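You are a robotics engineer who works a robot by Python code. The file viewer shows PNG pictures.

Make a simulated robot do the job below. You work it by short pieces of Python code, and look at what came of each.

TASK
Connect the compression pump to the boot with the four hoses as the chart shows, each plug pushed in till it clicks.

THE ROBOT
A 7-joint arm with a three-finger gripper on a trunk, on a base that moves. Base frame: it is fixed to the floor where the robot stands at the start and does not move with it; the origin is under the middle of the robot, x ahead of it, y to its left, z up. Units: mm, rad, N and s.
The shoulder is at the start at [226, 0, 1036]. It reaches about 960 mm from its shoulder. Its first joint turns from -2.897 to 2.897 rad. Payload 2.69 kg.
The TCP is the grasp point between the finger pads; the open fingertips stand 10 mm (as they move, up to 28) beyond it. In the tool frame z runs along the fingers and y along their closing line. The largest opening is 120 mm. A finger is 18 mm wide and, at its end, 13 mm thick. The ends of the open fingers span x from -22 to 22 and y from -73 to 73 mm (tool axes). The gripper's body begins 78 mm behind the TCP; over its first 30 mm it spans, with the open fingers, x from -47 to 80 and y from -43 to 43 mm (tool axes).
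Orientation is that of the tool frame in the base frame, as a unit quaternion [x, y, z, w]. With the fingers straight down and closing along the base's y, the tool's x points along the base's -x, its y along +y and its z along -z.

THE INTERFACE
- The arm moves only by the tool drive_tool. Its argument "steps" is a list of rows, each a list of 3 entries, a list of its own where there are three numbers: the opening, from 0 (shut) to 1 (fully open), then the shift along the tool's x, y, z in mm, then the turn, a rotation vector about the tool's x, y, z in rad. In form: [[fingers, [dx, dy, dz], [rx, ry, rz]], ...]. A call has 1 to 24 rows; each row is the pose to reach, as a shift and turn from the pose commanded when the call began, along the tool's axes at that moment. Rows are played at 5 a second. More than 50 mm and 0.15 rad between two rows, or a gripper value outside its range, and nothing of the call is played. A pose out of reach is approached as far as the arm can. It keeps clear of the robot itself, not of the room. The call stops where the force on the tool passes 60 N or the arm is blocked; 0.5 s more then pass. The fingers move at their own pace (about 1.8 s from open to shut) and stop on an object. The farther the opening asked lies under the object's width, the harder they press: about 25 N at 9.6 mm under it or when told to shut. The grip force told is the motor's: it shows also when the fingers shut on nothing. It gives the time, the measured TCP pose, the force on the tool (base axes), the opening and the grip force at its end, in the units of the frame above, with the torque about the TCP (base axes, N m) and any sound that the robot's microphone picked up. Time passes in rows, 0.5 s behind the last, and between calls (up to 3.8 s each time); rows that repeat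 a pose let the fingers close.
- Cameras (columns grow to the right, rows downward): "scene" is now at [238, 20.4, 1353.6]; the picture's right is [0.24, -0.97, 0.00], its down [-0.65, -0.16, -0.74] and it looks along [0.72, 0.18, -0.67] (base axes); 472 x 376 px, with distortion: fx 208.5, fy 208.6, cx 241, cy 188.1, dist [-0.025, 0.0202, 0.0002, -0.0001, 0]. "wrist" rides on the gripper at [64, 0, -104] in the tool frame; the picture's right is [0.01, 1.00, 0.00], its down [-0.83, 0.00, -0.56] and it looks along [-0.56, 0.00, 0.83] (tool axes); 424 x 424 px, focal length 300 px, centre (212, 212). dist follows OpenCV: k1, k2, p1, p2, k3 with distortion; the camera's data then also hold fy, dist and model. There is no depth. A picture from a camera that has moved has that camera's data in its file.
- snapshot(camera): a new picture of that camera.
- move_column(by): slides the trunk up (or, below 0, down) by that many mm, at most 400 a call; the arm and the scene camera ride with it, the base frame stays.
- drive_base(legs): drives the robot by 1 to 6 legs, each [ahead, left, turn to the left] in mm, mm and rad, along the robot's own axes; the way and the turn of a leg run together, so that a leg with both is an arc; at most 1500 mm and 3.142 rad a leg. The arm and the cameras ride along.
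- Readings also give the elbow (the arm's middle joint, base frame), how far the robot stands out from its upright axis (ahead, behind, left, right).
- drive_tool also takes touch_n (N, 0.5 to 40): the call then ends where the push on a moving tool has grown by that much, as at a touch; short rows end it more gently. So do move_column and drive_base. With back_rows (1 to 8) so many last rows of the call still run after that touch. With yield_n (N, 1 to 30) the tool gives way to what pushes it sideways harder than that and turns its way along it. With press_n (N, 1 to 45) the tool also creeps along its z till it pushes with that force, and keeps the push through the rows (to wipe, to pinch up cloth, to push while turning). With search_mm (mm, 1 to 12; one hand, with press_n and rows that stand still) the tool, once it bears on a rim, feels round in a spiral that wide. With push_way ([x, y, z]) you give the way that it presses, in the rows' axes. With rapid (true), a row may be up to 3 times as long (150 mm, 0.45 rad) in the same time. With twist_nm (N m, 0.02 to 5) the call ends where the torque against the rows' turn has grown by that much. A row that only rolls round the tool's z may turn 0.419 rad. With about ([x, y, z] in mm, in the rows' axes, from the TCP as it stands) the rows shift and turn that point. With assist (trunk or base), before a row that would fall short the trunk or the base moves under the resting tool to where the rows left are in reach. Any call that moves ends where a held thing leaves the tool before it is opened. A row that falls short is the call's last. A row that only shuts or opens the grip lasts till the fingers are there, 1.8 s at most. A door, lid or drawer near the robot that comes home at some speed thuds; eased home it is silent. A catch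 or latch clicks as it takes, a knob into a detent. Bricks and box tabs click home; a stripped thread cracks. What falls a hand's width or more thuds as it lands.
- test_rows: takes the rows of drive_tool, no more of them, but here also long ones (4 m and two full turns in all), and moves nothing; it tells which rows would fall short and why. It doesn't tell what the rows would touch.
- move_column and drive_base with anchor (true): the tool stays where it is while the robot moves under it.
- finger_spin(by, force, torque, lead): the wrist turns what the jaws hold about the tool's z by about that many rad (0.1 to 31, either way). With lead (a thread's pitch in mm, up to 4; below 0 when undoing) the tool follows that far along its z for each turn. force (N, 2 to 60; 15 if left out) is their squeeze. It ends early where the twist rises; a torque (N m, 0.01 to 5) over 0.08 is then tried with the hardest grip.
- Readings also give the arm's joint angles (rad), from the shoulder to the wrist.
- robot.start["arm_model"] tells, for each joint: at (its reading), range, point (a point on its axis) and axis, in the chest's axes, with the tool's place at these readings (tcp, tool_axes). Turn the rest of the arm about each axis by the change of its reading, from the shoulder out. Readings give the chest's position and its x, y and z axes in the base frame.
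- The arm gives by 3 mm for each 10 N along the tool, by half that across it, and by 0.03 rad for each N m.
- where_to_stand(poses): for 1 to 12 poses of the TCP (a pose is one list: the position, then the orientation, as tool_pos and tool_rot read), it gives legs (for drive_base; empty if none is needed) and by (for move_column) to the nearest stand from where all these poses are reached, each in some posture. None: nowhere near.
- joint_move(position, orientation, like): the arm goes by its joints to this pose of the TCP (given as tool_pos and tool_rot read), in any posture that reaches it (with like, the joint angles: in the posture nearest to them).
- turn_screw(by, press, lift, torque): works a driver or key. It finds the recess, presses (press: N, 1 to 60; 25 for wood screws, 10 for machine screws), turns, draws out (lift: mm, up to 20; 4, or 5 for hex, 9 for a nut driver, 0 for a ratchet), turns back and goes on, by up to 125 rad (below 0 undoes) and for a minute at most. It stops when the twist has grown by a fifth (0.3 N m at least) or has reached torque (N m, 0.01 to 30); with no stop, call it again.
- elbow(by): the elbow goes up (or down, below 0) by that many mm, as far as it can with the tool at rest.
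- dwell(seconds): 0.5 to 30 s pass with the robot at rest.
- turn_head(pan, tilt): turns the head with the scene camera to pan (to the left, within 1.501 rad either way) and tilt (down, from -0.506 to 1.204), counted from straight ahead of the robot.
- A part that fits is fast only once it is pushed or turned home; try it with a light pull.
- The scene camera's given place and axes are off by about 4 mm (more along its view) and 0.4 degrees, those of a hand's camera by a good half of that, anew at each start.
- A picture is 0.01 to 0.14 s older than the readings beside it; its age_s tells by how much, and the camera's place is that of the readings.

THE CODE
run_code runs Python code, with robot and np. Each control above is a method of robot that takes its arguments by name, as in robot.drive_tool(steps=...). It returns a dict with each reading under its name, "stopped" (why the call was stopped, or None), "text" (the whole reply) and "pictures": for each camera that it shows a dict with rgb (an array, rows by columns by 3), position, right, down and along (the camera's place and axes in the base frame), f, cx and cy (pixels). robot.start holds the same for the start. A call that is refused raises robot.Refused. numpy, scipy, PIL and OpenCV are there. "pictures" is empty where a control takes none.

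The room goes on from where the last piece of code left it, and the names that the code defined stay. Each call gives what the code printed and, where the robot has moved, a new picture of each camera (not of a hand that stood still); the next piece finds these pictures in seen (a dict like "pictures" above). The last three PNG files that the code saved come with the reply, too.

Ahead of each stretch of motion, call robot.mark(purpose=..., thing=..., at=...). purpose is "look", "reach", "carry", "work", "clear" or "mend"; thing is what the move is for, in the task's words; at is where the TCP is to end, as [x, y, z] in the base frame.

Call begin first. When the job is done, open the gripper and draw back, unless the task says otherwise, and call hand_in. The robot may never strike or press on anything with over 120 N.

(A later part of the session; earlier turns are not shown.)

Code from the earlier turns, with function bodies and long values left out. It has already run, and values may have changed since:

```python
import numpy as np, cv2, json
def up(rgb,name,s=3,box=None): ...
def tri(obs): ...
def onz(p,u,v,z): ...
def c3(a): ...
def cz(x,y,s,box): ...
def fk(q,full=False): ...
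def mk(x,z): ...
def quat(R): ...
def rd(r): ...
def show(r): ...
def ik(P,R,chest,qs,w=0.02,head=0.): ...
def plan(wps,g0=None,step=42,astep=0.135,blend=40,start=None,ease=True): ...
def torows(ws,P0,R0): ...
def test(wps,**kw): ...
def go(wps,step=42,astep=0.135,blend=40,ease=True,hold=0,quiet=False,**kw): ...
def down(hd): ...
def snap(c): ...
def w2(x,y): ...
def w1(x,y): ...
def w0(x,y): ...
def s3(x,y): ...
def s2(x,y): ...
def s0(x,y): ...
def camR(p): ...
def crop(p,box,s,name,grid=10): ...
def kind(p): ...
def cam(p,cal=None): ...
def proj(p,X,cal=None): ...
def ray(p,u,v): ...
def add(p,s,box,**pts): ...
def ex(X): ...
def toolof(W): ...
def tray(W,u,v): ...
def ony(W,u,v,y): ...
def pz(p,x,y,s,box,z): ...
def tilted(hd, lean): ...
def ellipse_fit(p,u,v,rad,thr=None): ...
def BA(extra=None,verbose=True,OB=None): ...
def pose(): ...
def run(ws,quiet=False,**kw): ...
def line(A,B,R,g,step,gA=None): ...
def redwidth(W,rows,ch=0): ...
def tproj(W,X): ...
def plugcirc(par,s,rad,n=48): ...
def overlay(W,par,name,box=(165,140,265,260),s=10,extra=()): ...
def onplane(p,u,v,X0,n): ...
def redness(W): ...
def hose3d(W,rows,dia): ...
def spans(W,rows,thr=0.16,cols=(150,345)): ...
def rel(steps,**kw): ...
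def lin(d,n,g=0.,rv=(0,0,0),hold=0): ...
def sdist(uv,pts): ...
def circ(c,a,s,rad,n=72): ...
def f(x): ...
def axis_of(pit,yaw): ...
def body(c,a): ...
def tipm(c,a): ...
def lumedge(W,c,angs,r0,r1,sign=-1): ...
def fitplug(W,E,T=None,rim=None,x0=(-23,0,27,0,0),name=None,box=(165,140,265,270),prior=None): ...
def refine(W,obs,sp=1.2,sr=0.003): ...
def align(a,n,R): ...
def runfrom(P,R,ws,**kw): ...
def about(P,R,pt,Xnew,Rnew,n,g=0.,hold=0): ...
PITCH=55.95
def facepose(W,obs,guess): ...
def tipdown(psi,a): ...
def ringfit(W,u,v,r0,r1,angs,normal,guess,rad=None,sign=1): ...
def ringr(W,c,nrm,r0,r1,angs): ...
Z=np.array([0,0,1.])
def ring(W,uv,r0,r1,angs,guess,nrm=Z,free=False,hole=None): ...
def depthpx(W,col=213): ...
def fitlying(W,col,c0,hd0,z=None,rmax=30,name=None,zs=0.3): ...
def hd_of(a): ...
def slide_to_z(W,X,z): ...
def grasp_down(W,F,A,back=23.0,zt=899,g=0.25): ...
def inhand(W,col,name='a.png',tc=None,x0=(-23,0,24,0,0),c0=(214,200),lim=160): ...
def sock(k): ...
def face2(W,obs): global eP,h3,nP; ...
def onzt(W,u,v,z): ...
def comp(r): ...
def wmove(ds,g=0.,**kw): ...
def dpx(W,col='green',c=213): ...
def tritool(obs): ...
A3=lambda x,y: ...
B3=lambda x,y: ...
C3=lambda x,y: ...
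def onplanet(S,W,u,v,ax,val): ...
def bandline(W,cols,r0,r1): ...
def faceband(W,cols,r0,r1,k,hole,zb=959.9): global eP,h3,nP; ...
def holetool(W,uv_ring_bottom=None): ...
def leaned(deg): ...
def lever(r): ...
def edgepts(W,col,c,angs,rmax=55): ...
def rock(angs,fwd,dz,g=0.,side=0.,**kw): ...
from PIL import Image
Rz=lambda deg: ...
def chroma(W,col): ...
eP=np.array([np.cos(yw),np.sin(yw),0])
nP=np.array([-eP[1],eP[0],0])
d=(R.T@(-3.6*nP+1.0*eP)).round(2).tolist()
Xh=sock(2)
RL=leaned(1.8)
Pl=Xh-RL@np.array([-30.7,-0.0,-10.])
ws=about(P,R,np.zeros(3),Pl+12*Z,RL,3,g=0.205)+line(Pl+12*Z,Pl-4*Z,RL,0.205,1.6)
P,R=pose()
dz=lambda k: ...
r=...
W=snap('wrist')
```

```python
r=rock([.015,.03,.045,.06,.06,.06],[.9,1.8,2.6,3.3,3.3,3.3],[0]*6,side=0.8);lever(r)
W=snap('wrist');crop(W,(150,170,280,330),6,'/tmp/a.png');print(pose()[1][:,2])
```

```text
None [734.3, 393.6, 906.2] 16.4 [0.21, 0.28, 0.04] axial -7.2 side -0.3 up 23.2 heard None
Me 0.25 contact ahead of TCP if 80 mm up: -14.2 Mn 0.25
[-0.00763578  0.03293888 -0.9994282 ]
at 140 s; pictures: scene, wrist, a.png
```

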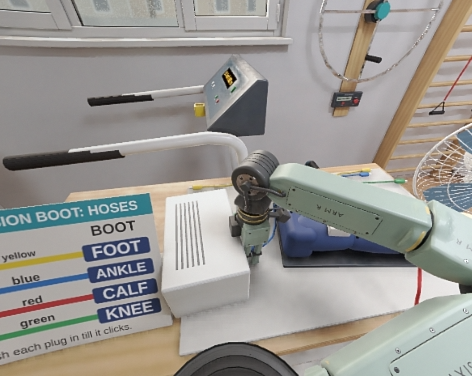

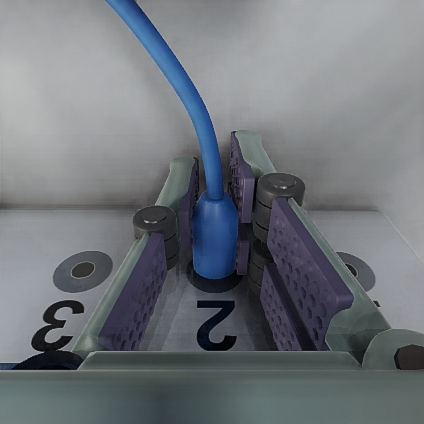

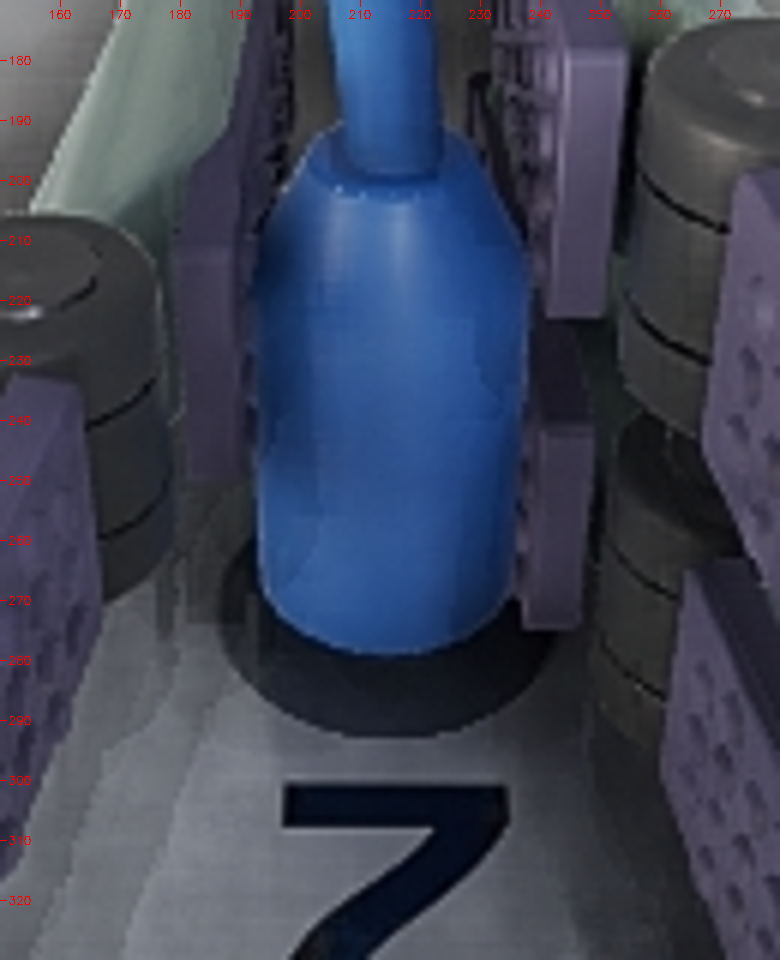

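```python
r=rock([.015,.03,.042,.042,.042],[.4,.8,1.0,1.0,1.0],[0]*5);lever(r)
W=snap('wrist');crop(W,(150,170,280,330),6,'/tmp/a.png');print(pose()[1][:,2])
```

```text
None [733.4, 395.8, 906.0] 16.4 [-0.72, 0.34, 0.11] axial -11.2 side -0.2 up 28.3 heard snap
Me -0.66 contact ahead of TCP if 80 mm up: -55.3 Mn 0.44
[-0.00667888  0.04665313 -0.99888882]
at 141 s; pictures: scene, wrist, a.png
```

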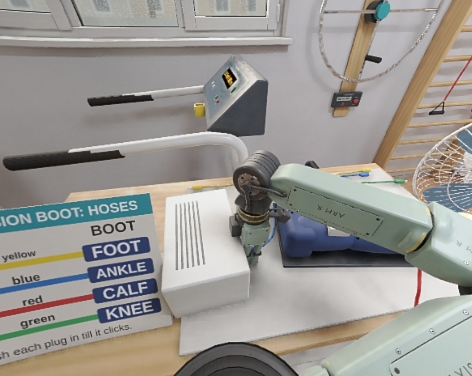

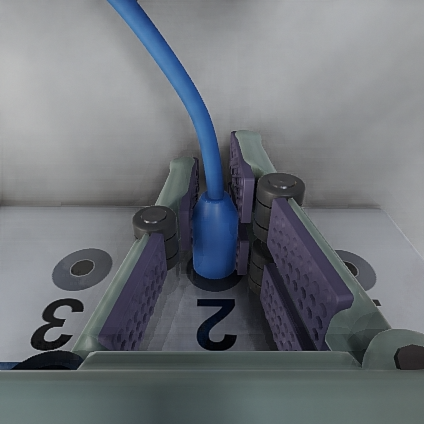

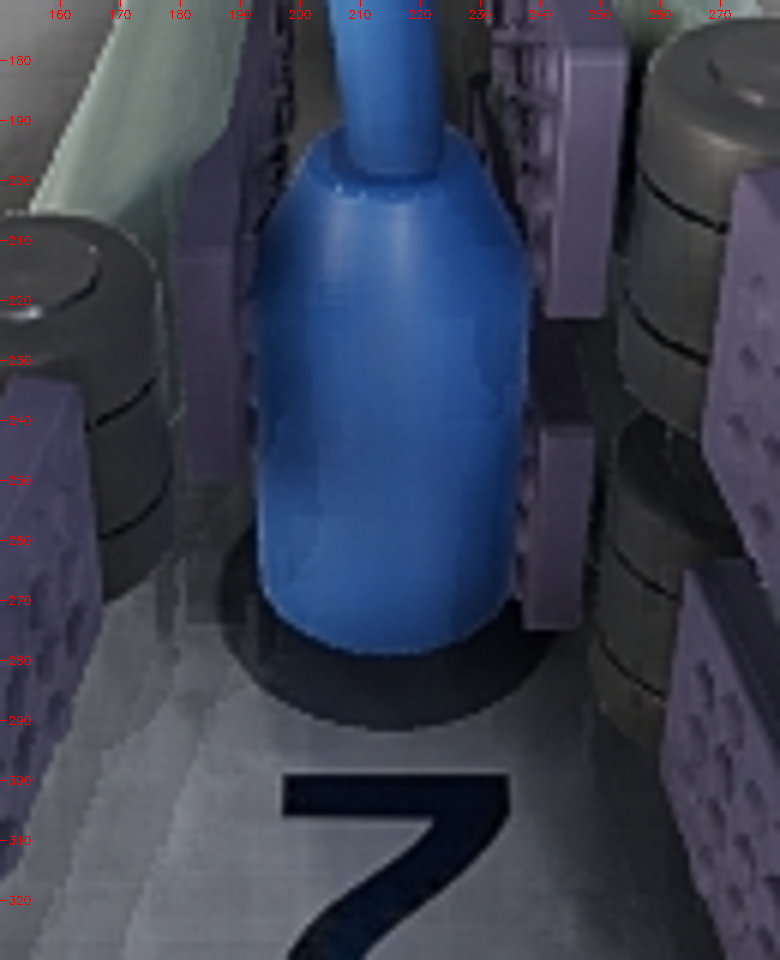

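```python
robot.mark(purpose='work',thing='blue plug in socket 2: light pull to check',at=[734,392,907])
P,R=pose()
rows=[]
for t,b in ((.35,2.2),(.7,4.2),(1,6),(1,7.3),(1,7.3),(1,7.3)):
    rows.append([0.,(R.T@(-b*nP+10.8*t*Z)).round(2).tolist(),[0,0.025*t,0]])
r=rd(robot.drive_tool(steps=rows));print(r['stopped'],r['tool_pos'],r['finger_gap'],r['torque'],comp(r))
W=snap('wrist');crop(W,(150,170,280,330),6,'/tmp/a.png');print(pose()[1][:,2])
```

```text
None [733.3, 395.6, 906.2] 16.4 [-0.2, -0.03, 0.01] axial 6.7 side -0.0 up -0.7 heard None
[-0.00785682  0.04295551 -0.99904609]
at 142 s; pictures: scene, wrist, a.png
```

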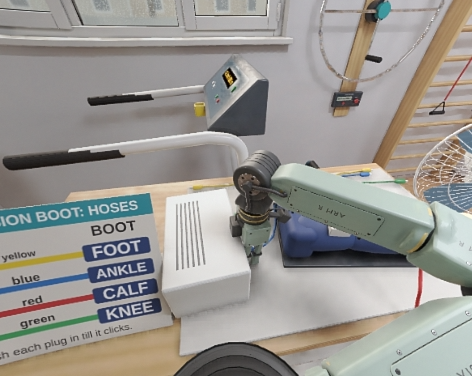

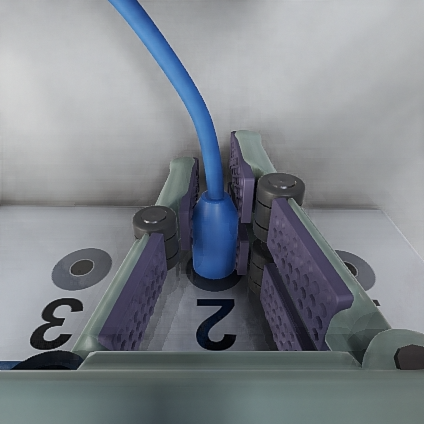

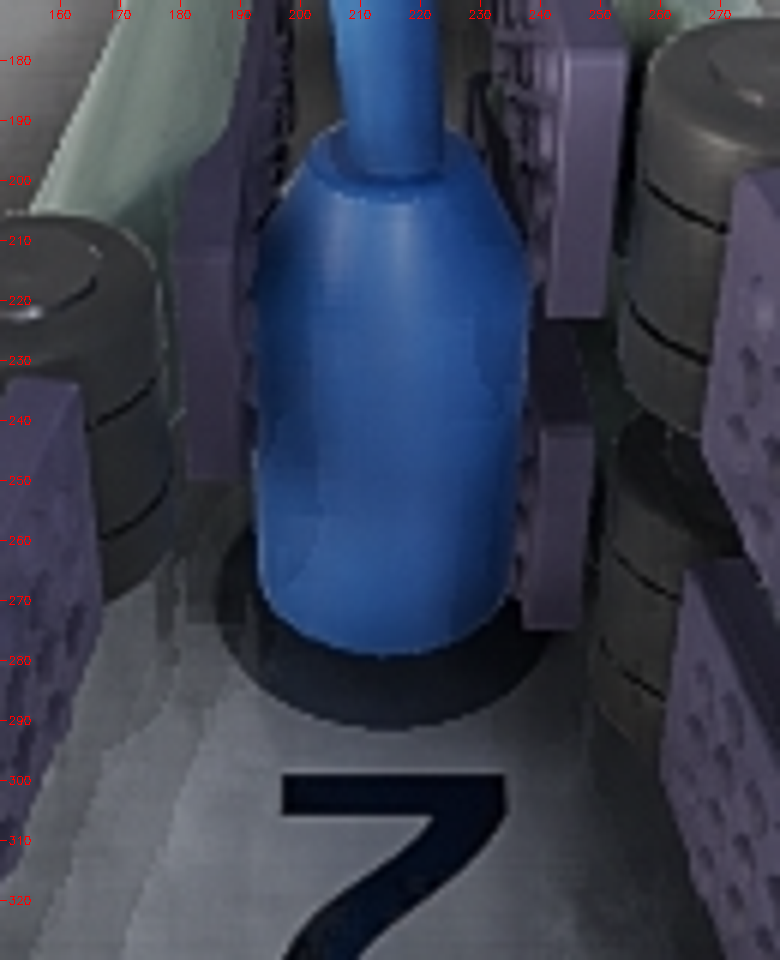

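```python
P,R=pose()
robot.mark(purpose='clear',thing='blue plug in socket 2',at=[735,390,960])
d=(R.T@(1.5*nP)).round(2).tolist()
r=rel([[0.215,d,[0,0,0]],[0.215,d,[0,0,0]]])
W=snap('wrist');crop(W,(150,170,280,330),6,'/tmp/a.png');print(pose()[1][:,2])
```

```text
{'stopped': None, 'time': 142.7, 'tool_pos': [732.9, 394.2, 905.8], 'tool_rot': [0.754, -0.656, -0.017, -0.014], 'contact_force': [1.0, -0.1, 1.6], 'torque': [0.04, 0.0, 0.0], 'finger_gap': 26.0, 'grasp_force': 0.0, 'joint angles': [1.442, 1.765, -1.288, 2.389, -1.203, 1.585, 2.41], 'elbow': [511.7, 104.5, 1114.3]}
{"joints allow a turn about the tool's z of": [0.524, -5.411]}
[-0.00751495  0.04395936 -0.99900506]
at 143 s; pictures: scene, wrist, a.png
```

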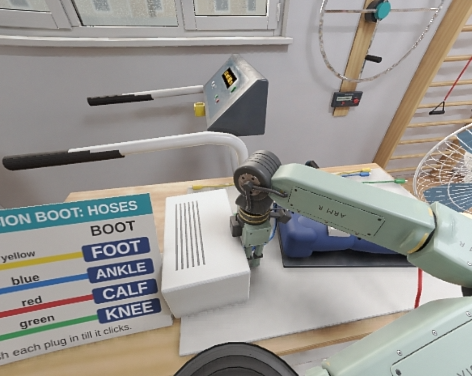

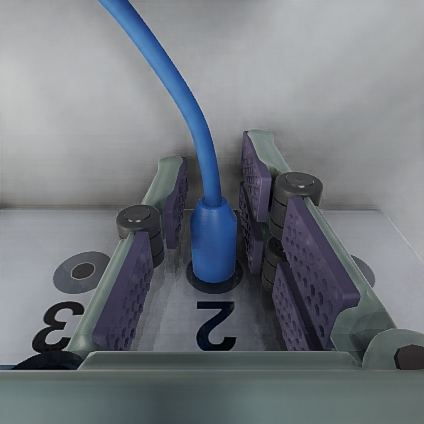

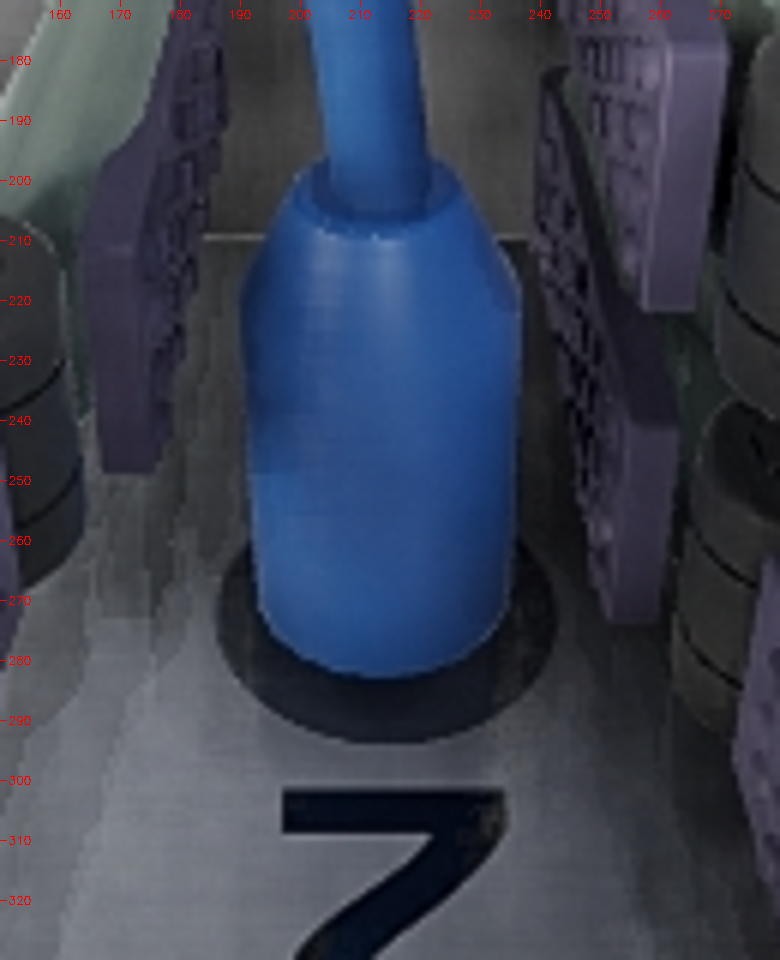

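```python
S=snap('scene');S0=robot.start['pictures']['scene']
Image.fromarray(S0['rgb']).resize((944,752),Image.LANCZOS).save('/tmp/s0.png')
crop(S,(0,60,300,220),3.3,'/tmp/s.png')
for z in (850,900,950,1000,1050): print(z,onz(S,123,151,z),onz(S,215,137,z),onz(S,150,97,z))
print(onz(S,150,189,861),onz(S,230,180,861))
```

```text
850 [1381.1  922.1  850. ] [1483.1  477.9  850. ] [2248.6  994.2  850. ]
900 [1288.6  874.6  900. ] [1380.6  474.2  900. ] [2070.5  939.6  900. ]
950 [1196.1  827.   950. ] [1278.   470.6  950. ] [1892.3  884.9  950. ]
1000 [1103.7  779.5 1000. ] [1175.5  466.9 1000. ] [1714.1  830.3 1000. ]
1050 [1011.2  732.  1050. ] [1072.9  463.3 1050. ] [1536.   775.6 1050. ]
[1061.3  717.9  861. ] [1085.5  420.5  861. ]
at 143 s; pictures: s0.png, s.png
```

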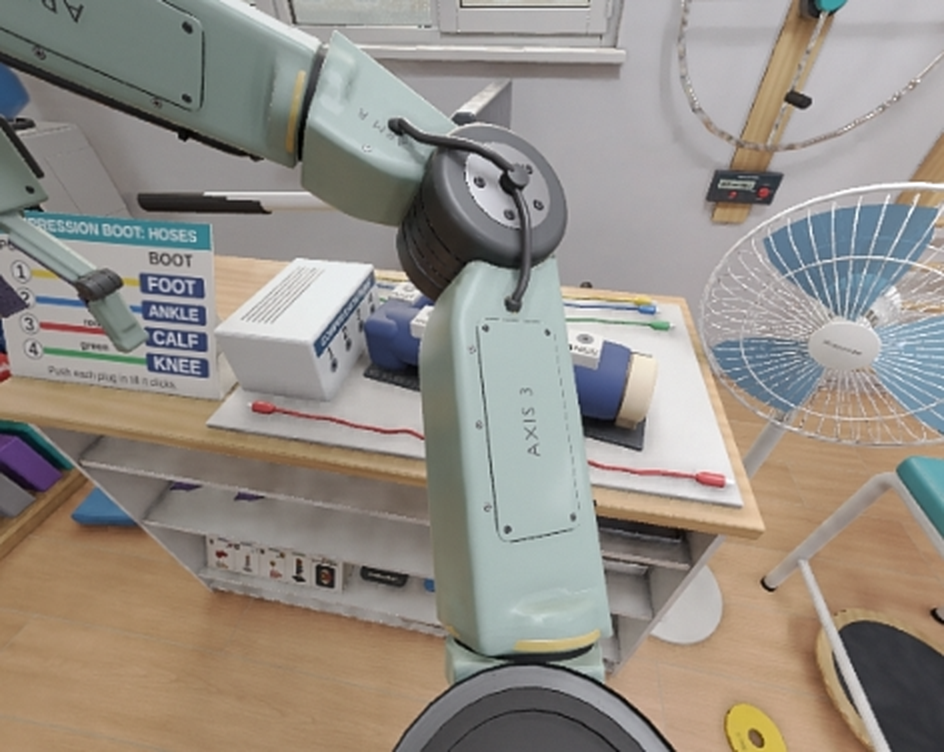

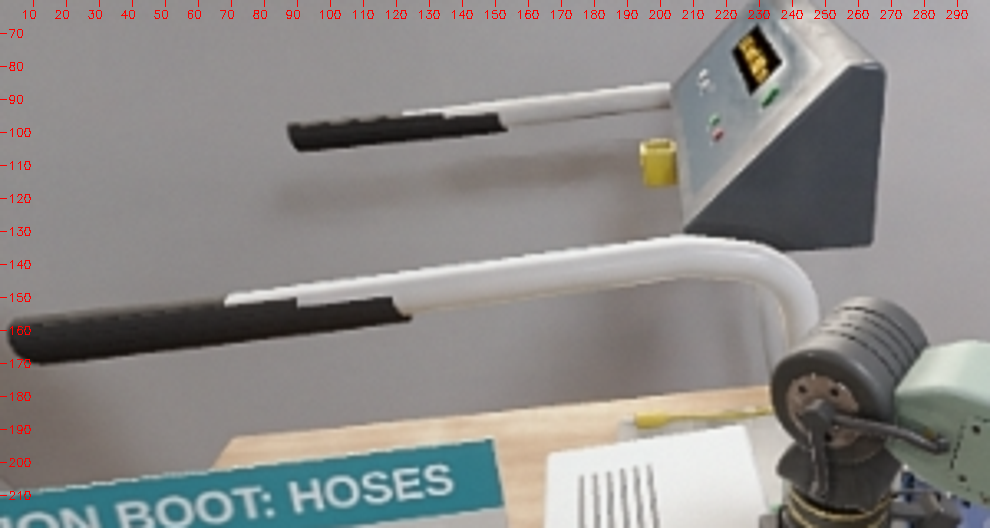

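```python
def tri2(pa,ua,pb,ub):
    o1,d1=ray(pa,*ua);o2,d2=ray(pb,*ub);A=np.stack([d1,-d2],1);t=np.linalg.lstsq(A,o2-o1,rcond=None)[0]
    return ((o1+d1*t[0]+o2+d2*t[1])/2).round(1),np.linalg.norm(o1+d1*t[0]-o2-d2*t[1]).round(1)
print(tri2(S0,(69,100.5),S,(3,163)),tri2(S0,(135.5,106),S,(125,156.5)))
print(onz(S,192.5,187.3,877),onz(S,202.5,186.8,877))
crop(S,(280,150,440,230),6,'/tmp/s.png')
```

```text
(array([1099.6, 1166.6,  975.3]), np.float64(6.8)) (array([1120.3,  788.5,  969.7]), np.float64(1.5))
[1035.7  558.   877. ] [1034.9  522.2  877. ]
at 143 s; pictures: s.png
```

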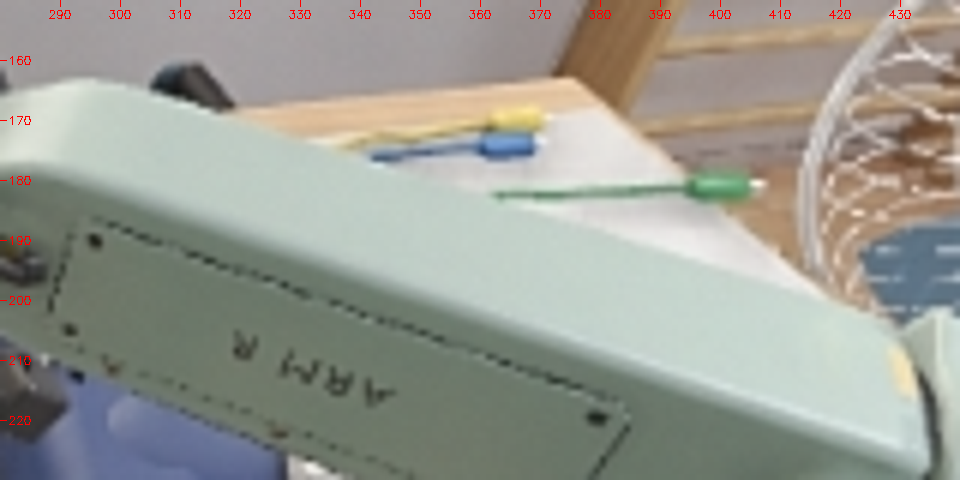

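```python
P,R=pose()
yA=np.array([np.cos(np.radians(93)),np.sin(np.radians(93)),0]);yF=np.array([1033.2,558,877.])
G=yF-23.5*yA;G[2]=935
Rg=down(hd_of(yA))
wps=[(P+[0,-3,25],R,0.215),(P+[3,-8,68],down(-82),0.22),(np.array([945,412,978.]),down(-85),0.25),(np.array([G[0],G[1]-12,960.]),Rg,0.25),(G,Rg,0.25)]
test(wps,blend=18,step=34)
robot.mark(purpose='reach',thing='yellow hose, plug for the pump',at=G.round().tolist())
r=go(wps,step=34,blend=18,hold=2)
W=snap('wrist');uv=proj(W,yF-16*yA);print(uv)
yF,yA=fitlying(W,'yellow',tuple(uv.round()),93,z=878,rmax=36,name='/tmp/a.png')
```

```text
14 rows; every row is in reach
{'stopped': None, 'time': 146.0, 'tool_pos': [1036.5, 537.3, 934.0], 'tool_rot': [0.727, -0.687, -0.001, -0.002], 'contact_force': [0.4, 0.8, 0.6], 'torque': [-0.02, -0.01, 0.04], 'finger_gap': 30.0, 'grasp_force': 0.0, 'joint angles': [0.487, 1.847, -1.583, 1.237, -1.304, 1.646, 2.267], 'elbow': [751.8, 317.3, 1129.5]}
{'mean force': [0.11, 0.61, -0.53], "joints allow a turn about the tool's z of": [0.698, -5.236]}
[217.52768634 162.07573257]
yellow front [1034.2  552.6  882.3] heading 93.1 rms 2.48
at 146 s; pictures: scene, wrist, a.png
```

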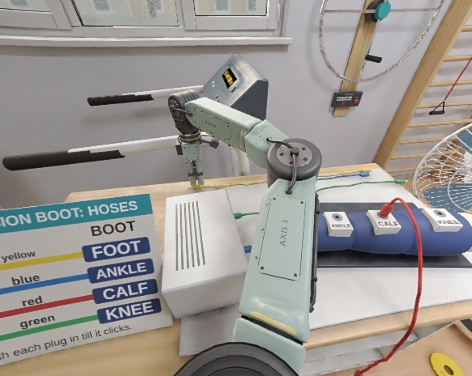

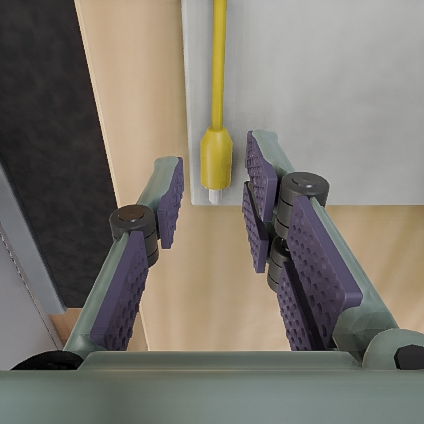

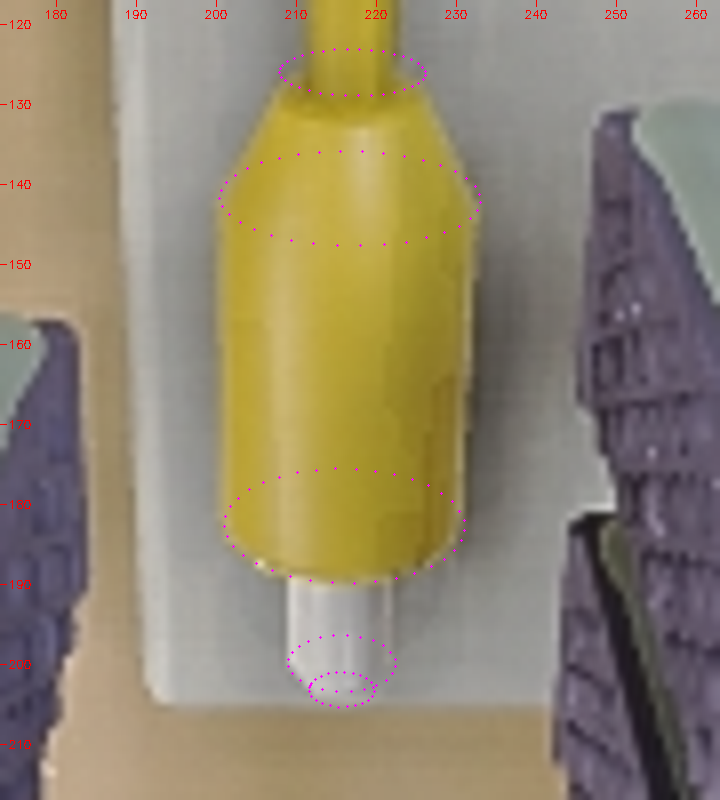

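```python
print(slide_to_z(W,yF,877),toolof(W)[0])
r=grasp_down(W,yF+np.array([1.0,0,0]),yA,back=23.0,zt=900,g=0.25)
W=snap('wrist');crop(W,(150,130,280,290),6,'/tmp/a.png')
```

```text
[1033.94251442  555.45724647  877.        ] [1036.54126812  536.39882083  935.18359074]
{'stopped': "stopped in row 14: the force on the tool changed by as much as was asked; the commanded pose now lies on the row's line, as far along as the tool got", 'time': 149.4, 'tool_pos': [1034.1, 533.5, 900.3], 'tool_rot': [0.727, -0.687, 0.0, -0.003], 'contact_force': [-0.2, -1.1, 0.5], 'torque': [-0.02, -0.02, 0.02], 'finger_gap': 30.0, 'grasp_force': 0.1, 'joint angles': [0.511, 1.805, -1.599, 1.286, -1.339, 1.604, 2.285], 'elbow': [754.2, 306.2, 1117.0]}
{"joints allow a turn about the tool's z of": [0.698, -5.236], 'stopped in row 14': "the force on the tool changed by as much as was asked; the commanded pose now lies on the row's line, as far along as the tool got"}
at 149 s; pictures: scene, wrist, a.png
```

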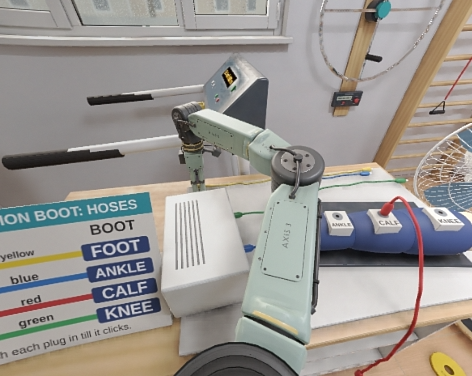

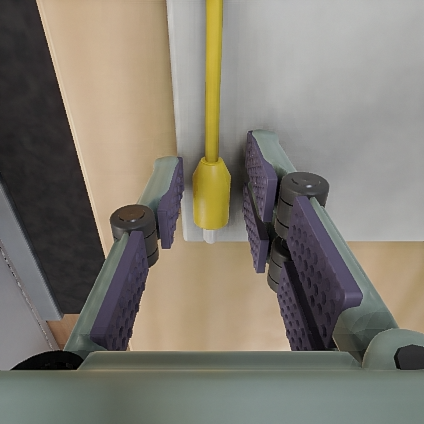

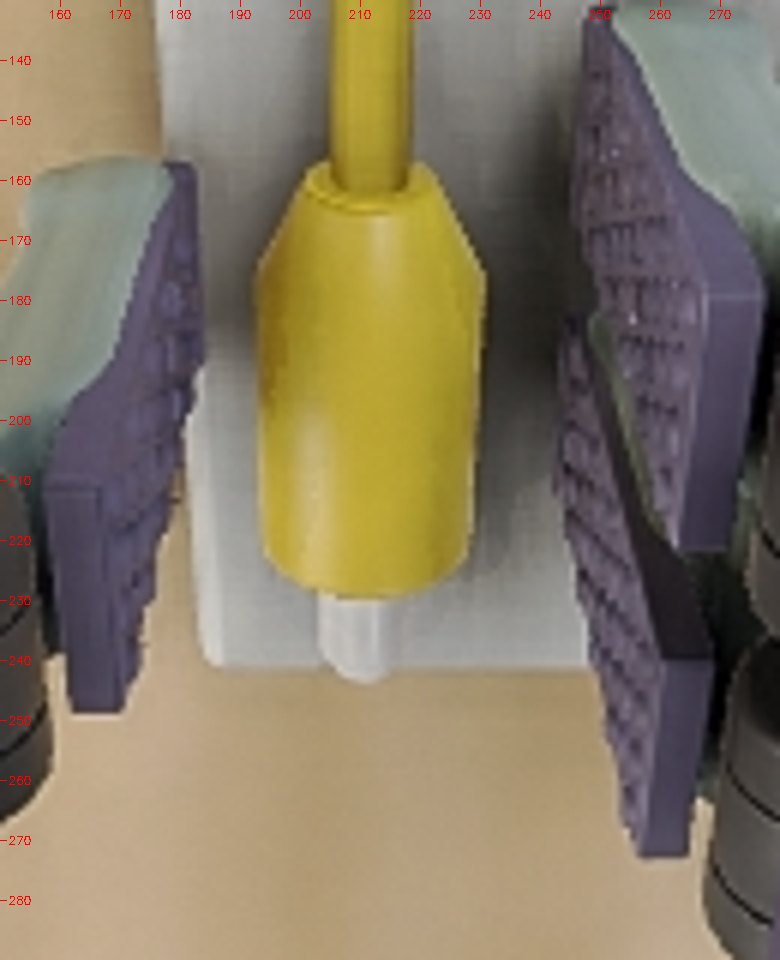

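```python
r=rel([[0.25,[2.4,-1.1,0.2],[0,0,0]],[0.19,[2.4,-1.1,1.4],[0,0,0]]]+[[0,[2.4,-1.1,2.6],[0,0,0]]]*3)
W=snap('wrist');crop(W,(150,130,280,290),6,'/tmp/a.png')
TIP=np.array([-38,-0.1,22.6])
Rh=down(hd_of(nP));H=sock(1)-14*nP-Rh@TIP+np.array([0,0,1.5]);print(H)
P,R=pose()
wps=[(P+[-4,-2,55],R,0),(np.array([950,500,1038.]),down(-85),0),(np.array([745,392,1040.]),down(-82),0),(np.array([H[0],H[1]-2,1027]),Rh,0),(H,Rh,0)]
test(wps,blend=22,step=34)
print(ik(H,Rh,np.array(r['chest position']),np.array([1.473, 1.78, -1.21, 2.334, -1.168, 1.676, 2.334])))
```

```text
{'stopped': None, 'time': 150.4, 'tool_pos': [1035.9, 530.9, 900.4], 'tool_rot': [0.727, -0.686, 0.001, -0.001], 'contact_force': [-0.3, -0.9, 3.3], 'torque': [0.0, 0.01, 0.01], 'finger_gap': 17.8, 'grasp_force': 24.6, 'joint angles': [0.511, 1.803, -1.602, 1.281, -1.34, 1.606, 2.279], 'elbow': [754.2, 306.2, 1117.0]}
{'mean force': [0.36, 0.29, 3.52], "joints allow a turn about the tool's z of": [0.698, -5.236]}
[681.25828791 358.79984608 941.62006623]
18 rows; every row is in reach
(array([ 1.62804303,  1.74769618, -1.10328685,  2.4684398 , -1.09170009,
        1.71008626,  2.34451211]), np.float64(4.400619983349751e-05), np.float64(7.867123412934801e-08), array([ 440.92293651,   96.69998326, 1110.95078844]))
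at 150 s; pictures: scene, wrist, a.png
```

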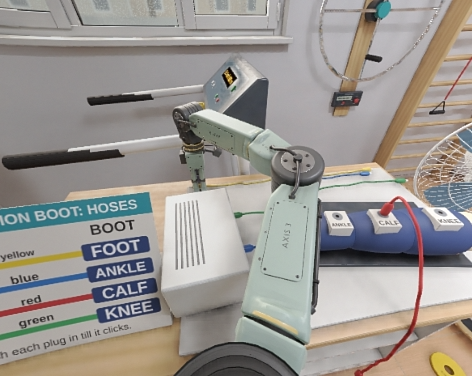

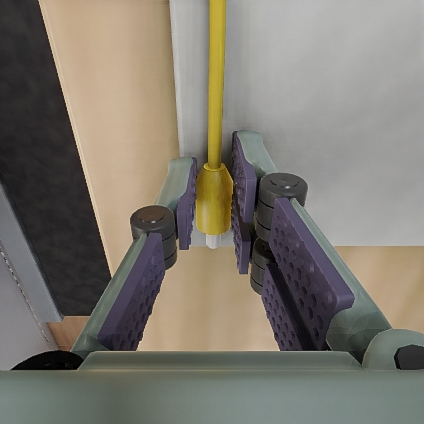

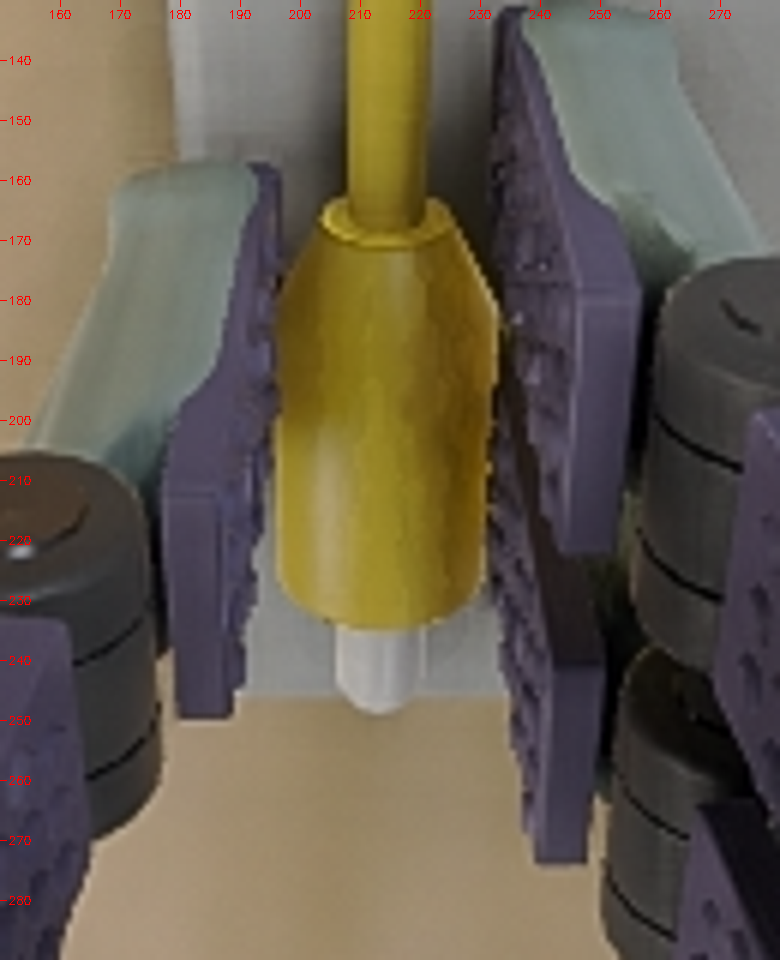

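```python
robot.mark(purpose='carry',thing='yellow plug to pump socket 1',at=H.round().tolist())
r=go(wps,blend=22,step=34,hold=2)
W=snap('wrist');crop(W,(90,130,320,350),4.3,'/tmp/a.png')
print([proj(W,sock(k)).round(1) for k in (1,2,3)])
```

```text
{'stopped': None, 'time': 154.5, 'tool_pos': [680.9, 359.8, 937.6], 'tool_rot': [0.755, -0.655, 0.001, 0.002], 'contact_force': [-0.8, 0.1, -0.5], 'torque': [-0.02, 0.0, 0.08], 'finger_gap': 17.8, 'grasp_force': 25.0, 'joint angles': [1.632, 1.763, -1.117, 2.478, -1.094, 1.688, 2.342], 'elbow': [438.2, 97.2, 1115.8]}
{'mean force': [0.22, 0.7, -0.39], "joints allow a turn about the tool's z of": [0.698, -5.411]}
[array([209.1, 264.8]), array([109.5, 265.1]), array([  9.6, 265.3])]
at 155 s; pictures: scene, wrist, a.png
```

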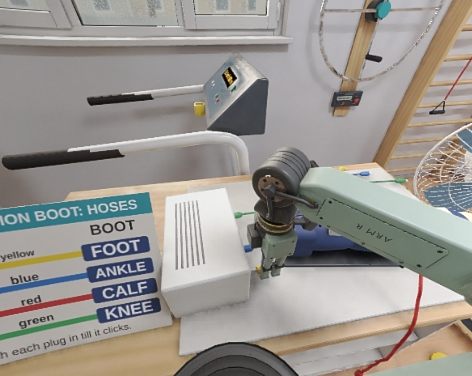

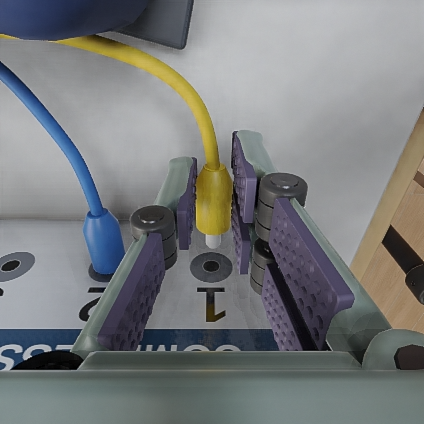

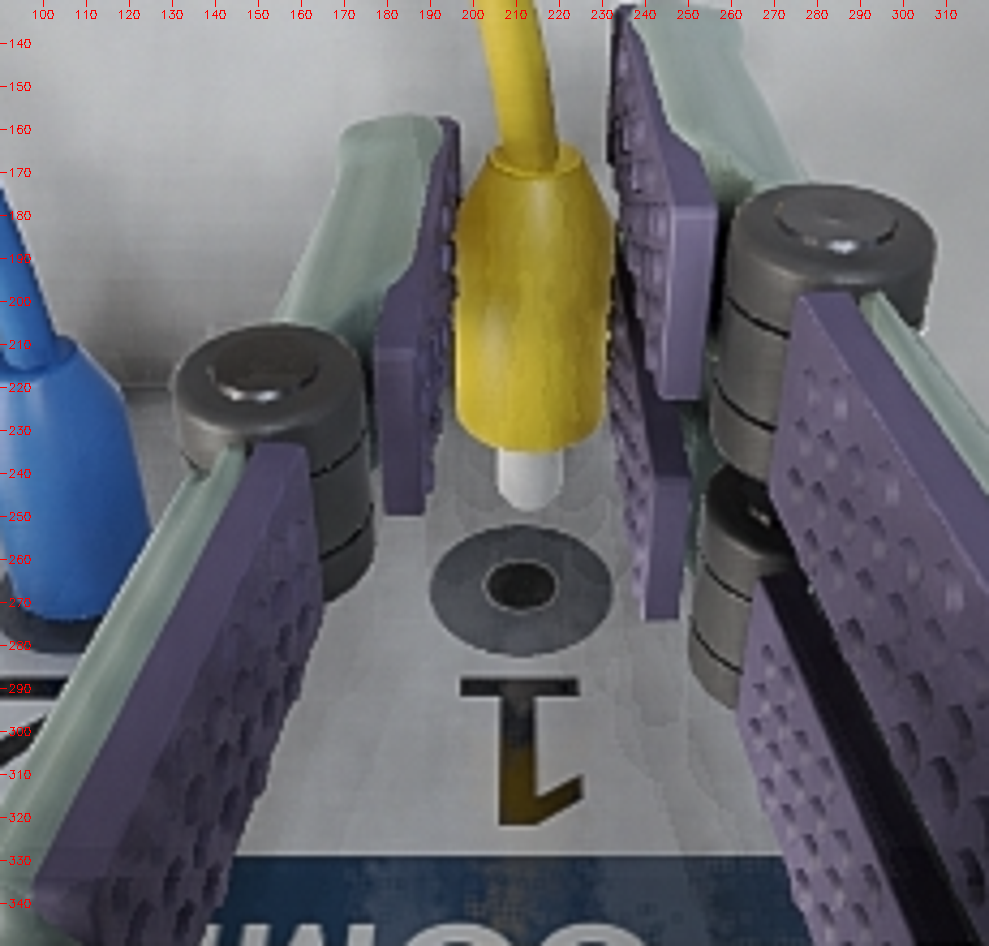

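```python
W=snap('wrist');P,R=toolof(W);print(P,pose()[0])
faceband(W,list(range(150,272,8))+list(range(4,70,8)),321,336,1,(211.3,266.2),zb=957.5)
print('band in tool',(R.T@(sock(1)-P)).round(1))
crop(W,(0,235,60,300),10,'/tmp/a.png')
print([proj(W,sock(k)).round(1) for k in (1,2,3)])
```

```text
[678.83169238 359.38214117 938.27370965] [679.86584619 359.59107058 937.93685483]
yaw 7.81 resid 0.1 hole [672.6 411.5 917.5] pump centre [744.9 502.1]
band in tool [-52.4  -1.2  20.8]
[array([211.3, 266.2]), array([112.1, 265.9]), array([ 12.4, 265.6])]
at 158 s; pictures: a.png
```

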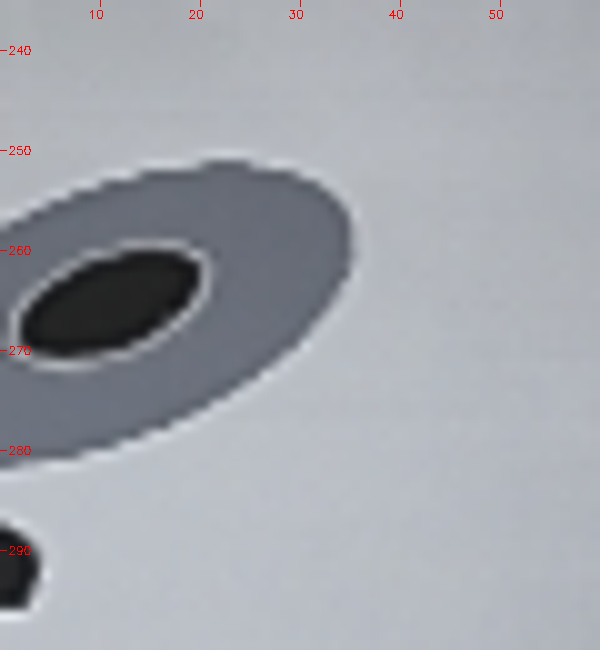

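```python
hole_t=np.array([-51.7,-1.15,20.0]);Xh=P+R@hole_t;h3=Xh+2*PITCH*eP;print(Xh)
TIP=np.array([-38.4,-0.15,22.6])
Rh=down(hd_of(nP))
ws=about(P,R,TIP,Xh-4*nP-0.5*eP,Rh,2)
P1=ws[-1][0]
ws+=line(P1,P1+17*nP,Rh,0.,1.7)
robot.mark(purpose='work',thing='yellow plug into pump socket 1',at=(P1+15*nP).round().tolist())
r=runfrom(P,R,ws,touch_n=5.5);print(comp(r))
W=snap('wrist');crop(W,(150,140,280,300),6,'/tmp/a.png')
```

```text
[672.70911109 410.72114051 918.24788519]
{'stopped': "stopped in row 10: the force on the tool changed by as much as was asked; the commanded pose now lies on the row's line, as far along as the tool got", 'time': 160.8, 'tool_pos': [678.0, 378.4, 941.3], 'tool_rot': [0.756, -0.655, 0.0, 0.0], 'contact_force': [0.5, 3.0, 0.3], 'torque': [0.06, 0.02, 0.0], 'finger_gap': 18.0, 'grasp_force': 25.1, 'joint angles': [1.595, 1.791, -1.101, 2.496, -1.065, 1.662, 2.402], 'elbow': [452.1, 100.4, 1127.0]}
{"joints allow a turn about the tool's z of": [0.698, -5.585], 'stopped in row 10': "the force on the tool changed by as much as was asked; the commanded pose now lies on the row's line, as far along as the tool got"}
axial 2.9 side 0.9 up 0.3 heard None
at 161 s; pictures: scene, wrist, a.png
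```

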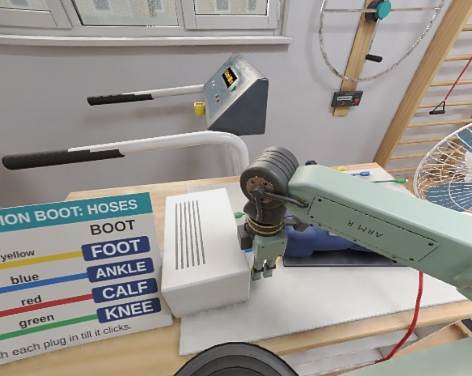

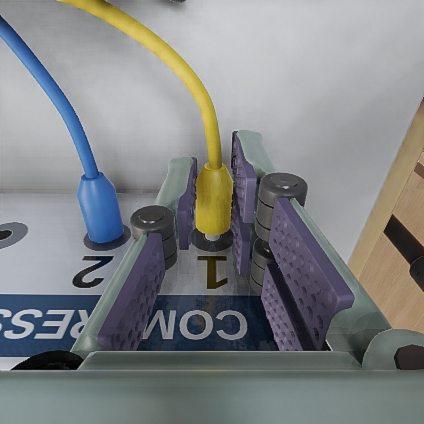

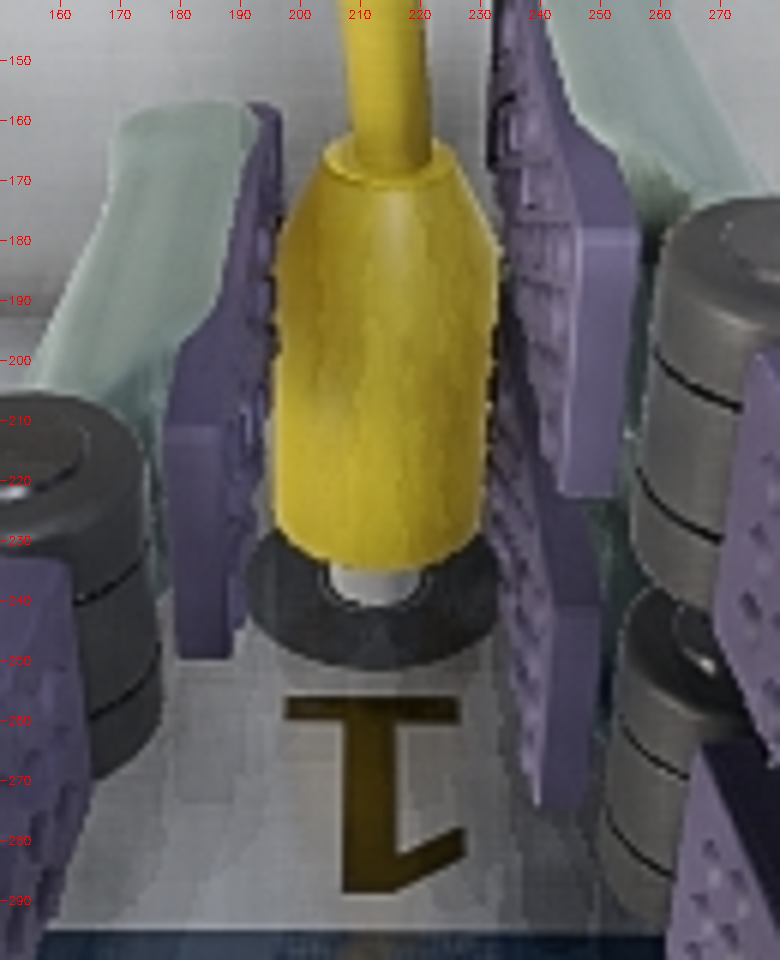

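```python
r=wmove([2*nP+0.2*eP,4*nP+0.3*eP,5.6*nP+0.3*eP,5.6*nP+0.3*eP,5.6*nP+0.3*eP])
W=snap('wrist');crop(W,(150,140,280,300),6,'/tmp/a.png')
```

```text
None [677.0, 381.5, 941.4] 18.0 [-0.09, 0.0, 0.06] axial -7.0 side -0.8 up 0.4 heard None
at 162 s; pictures: scene, wrist, a.png
```

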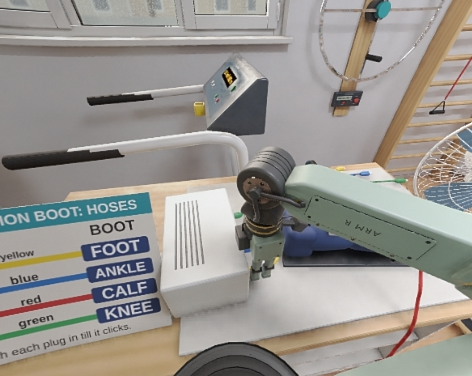

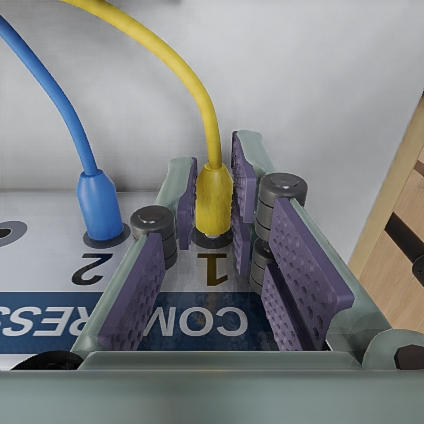

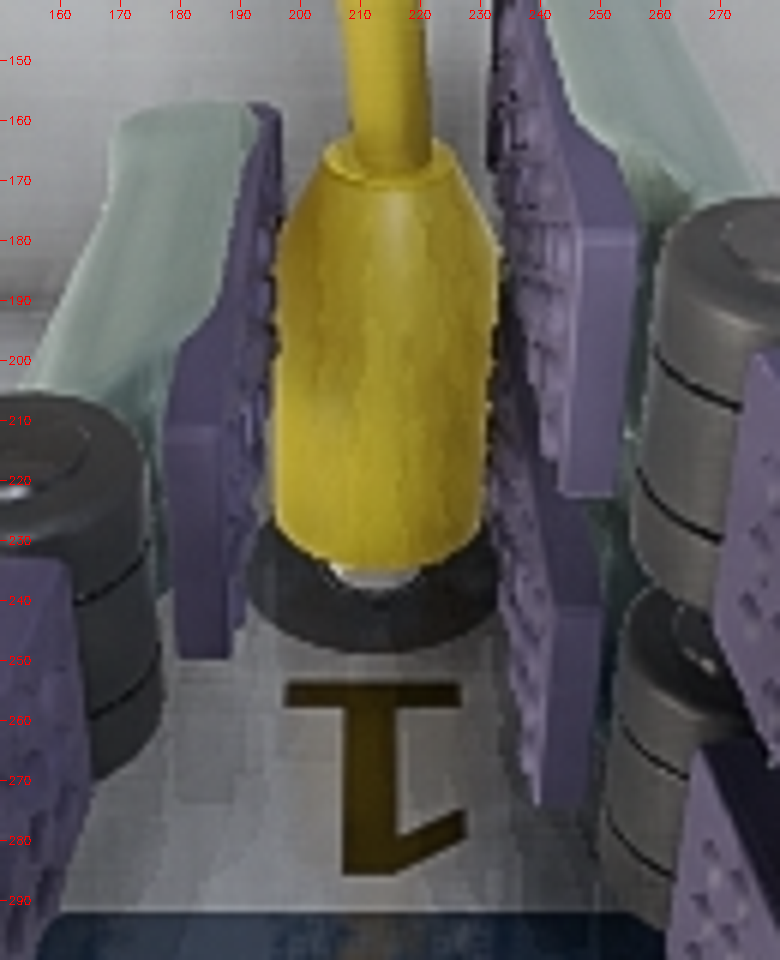

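```python
P,R=pose()
d=(R.T@(-3.6*nP)).round(2).tolist()
r=rel([[0.,d,[0,0,0]],[0.205,d,[0,0,0]],[0.205,d,[0,0,0]]])
W=snap('wrist');crop(W,(150,140,280,300),6,'/tmp/a.png')
```

```text
{'stopped': None, 'time': 162.7, 'tool_pos': [676.9, 380.1, 942.0], 'tool_rot': [0.753, -0.658, 0.001, -0.001], 'contact_force': [-0.1, -0.3, 0.5], 'torque': [0.0, 0.0, -0.02], 'finger_gap': 24.2, 'grasp_force': 0.0, 'joint angles': [1.59, 1.796, -1.1, 2.498, -1.061, 1.655, 2.416], 'elbow': [451.5, 102.1, 1129.1]}
{'mean force': [-0.26, 0.41, -0.2], "joints allow a turn about the tool's z of": [0.524, -5.585]}
at 163 s; pictures: scene, wrist, a.png
```

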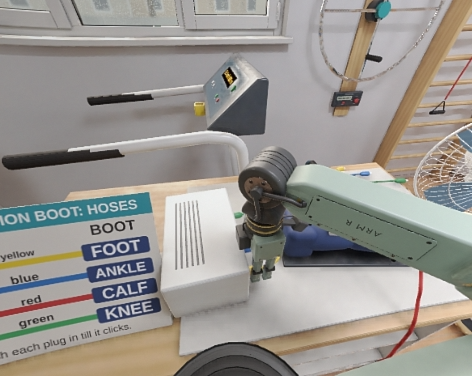

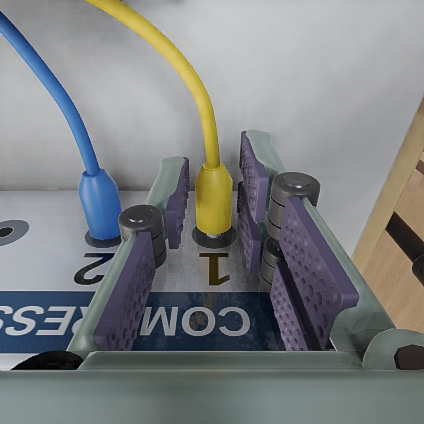

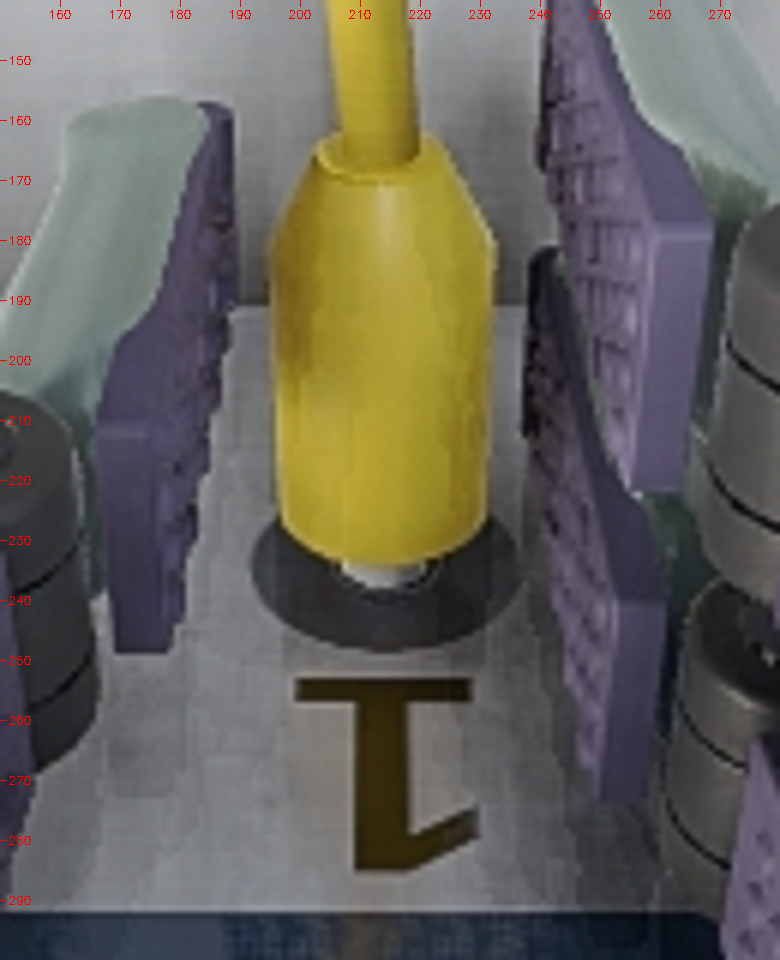

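```python
P,R=toolof(W)
faceband(W,list(range(175,262,8))+list(range(4,90,8)),286,298,1,(214.6,233.6),zb=957.5)
print('band in tool',(R.T@(sock(1)-P)).round(1))
Xh=sock(1)
RL=leaned(1.8)
Pl=Xh-RL@np.array([-32.2,-0.0,-10.]);print(Pl)
ws=about(P,R,np.zeros(3),Pl+10*Z,RL,3,g=0.205)+line(Pl+10*Z,Pl-4*Z,RL,0.205,1.6)
r=runfrom(P,R,ws,touch_n=5);print(comp(r))
W=snap('wrist');crop(W,(150,170,280,330),6,'/tmp/a.png')
P,R=toolof(W);print('hole in tool',(R.T@(Xh-P)).round(1),proj(W,Xh))
```

```text
yaw 7.65 resid 0.1 hole [673.9 410.8 917.2] pump centre [746.4 501.2]
band in tool [-31.7   0.5  24.1]
[678.2081053  378.55257851 908.1781243 ]
{'stopped': "stopped in row 12: the force on the tool changed by as much as was asked; the commanded pose now lies on the row's line, as far along as the tool got", 'time': 165.9, 'tool_pos': [677.6, 379.5, 909.7], 'tool_rot': [0.752, -0.658, 0.011, 0.009], 'contact_force': [0.4, -0.9, 1.3], 'torque': [0.0, 0.01, -0.03], 'finger_gap': 24.2, 'grasp_force': 0.1, 'joint angles': [1.583, 1.789, -1.199, 2.546, -1.161, 1.613, 2.44], 'elbow': [455.6, 99.2, 1122.0]}
{"joints allow a turn about the tool's z of": [0.524, -5.585], 'stopped in row 12': "the force on the tool changed by as much as was asked; the commanded pose now lies on the row's line, as far along as the tool got"}
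axial -0.9 side 0.3 up 1.3 heard None
hole in tool [-32.4  -1.2  -9.2] [211.41320289 280.82761725]
at 166 s; pictures: scene, wrist, a.png
```

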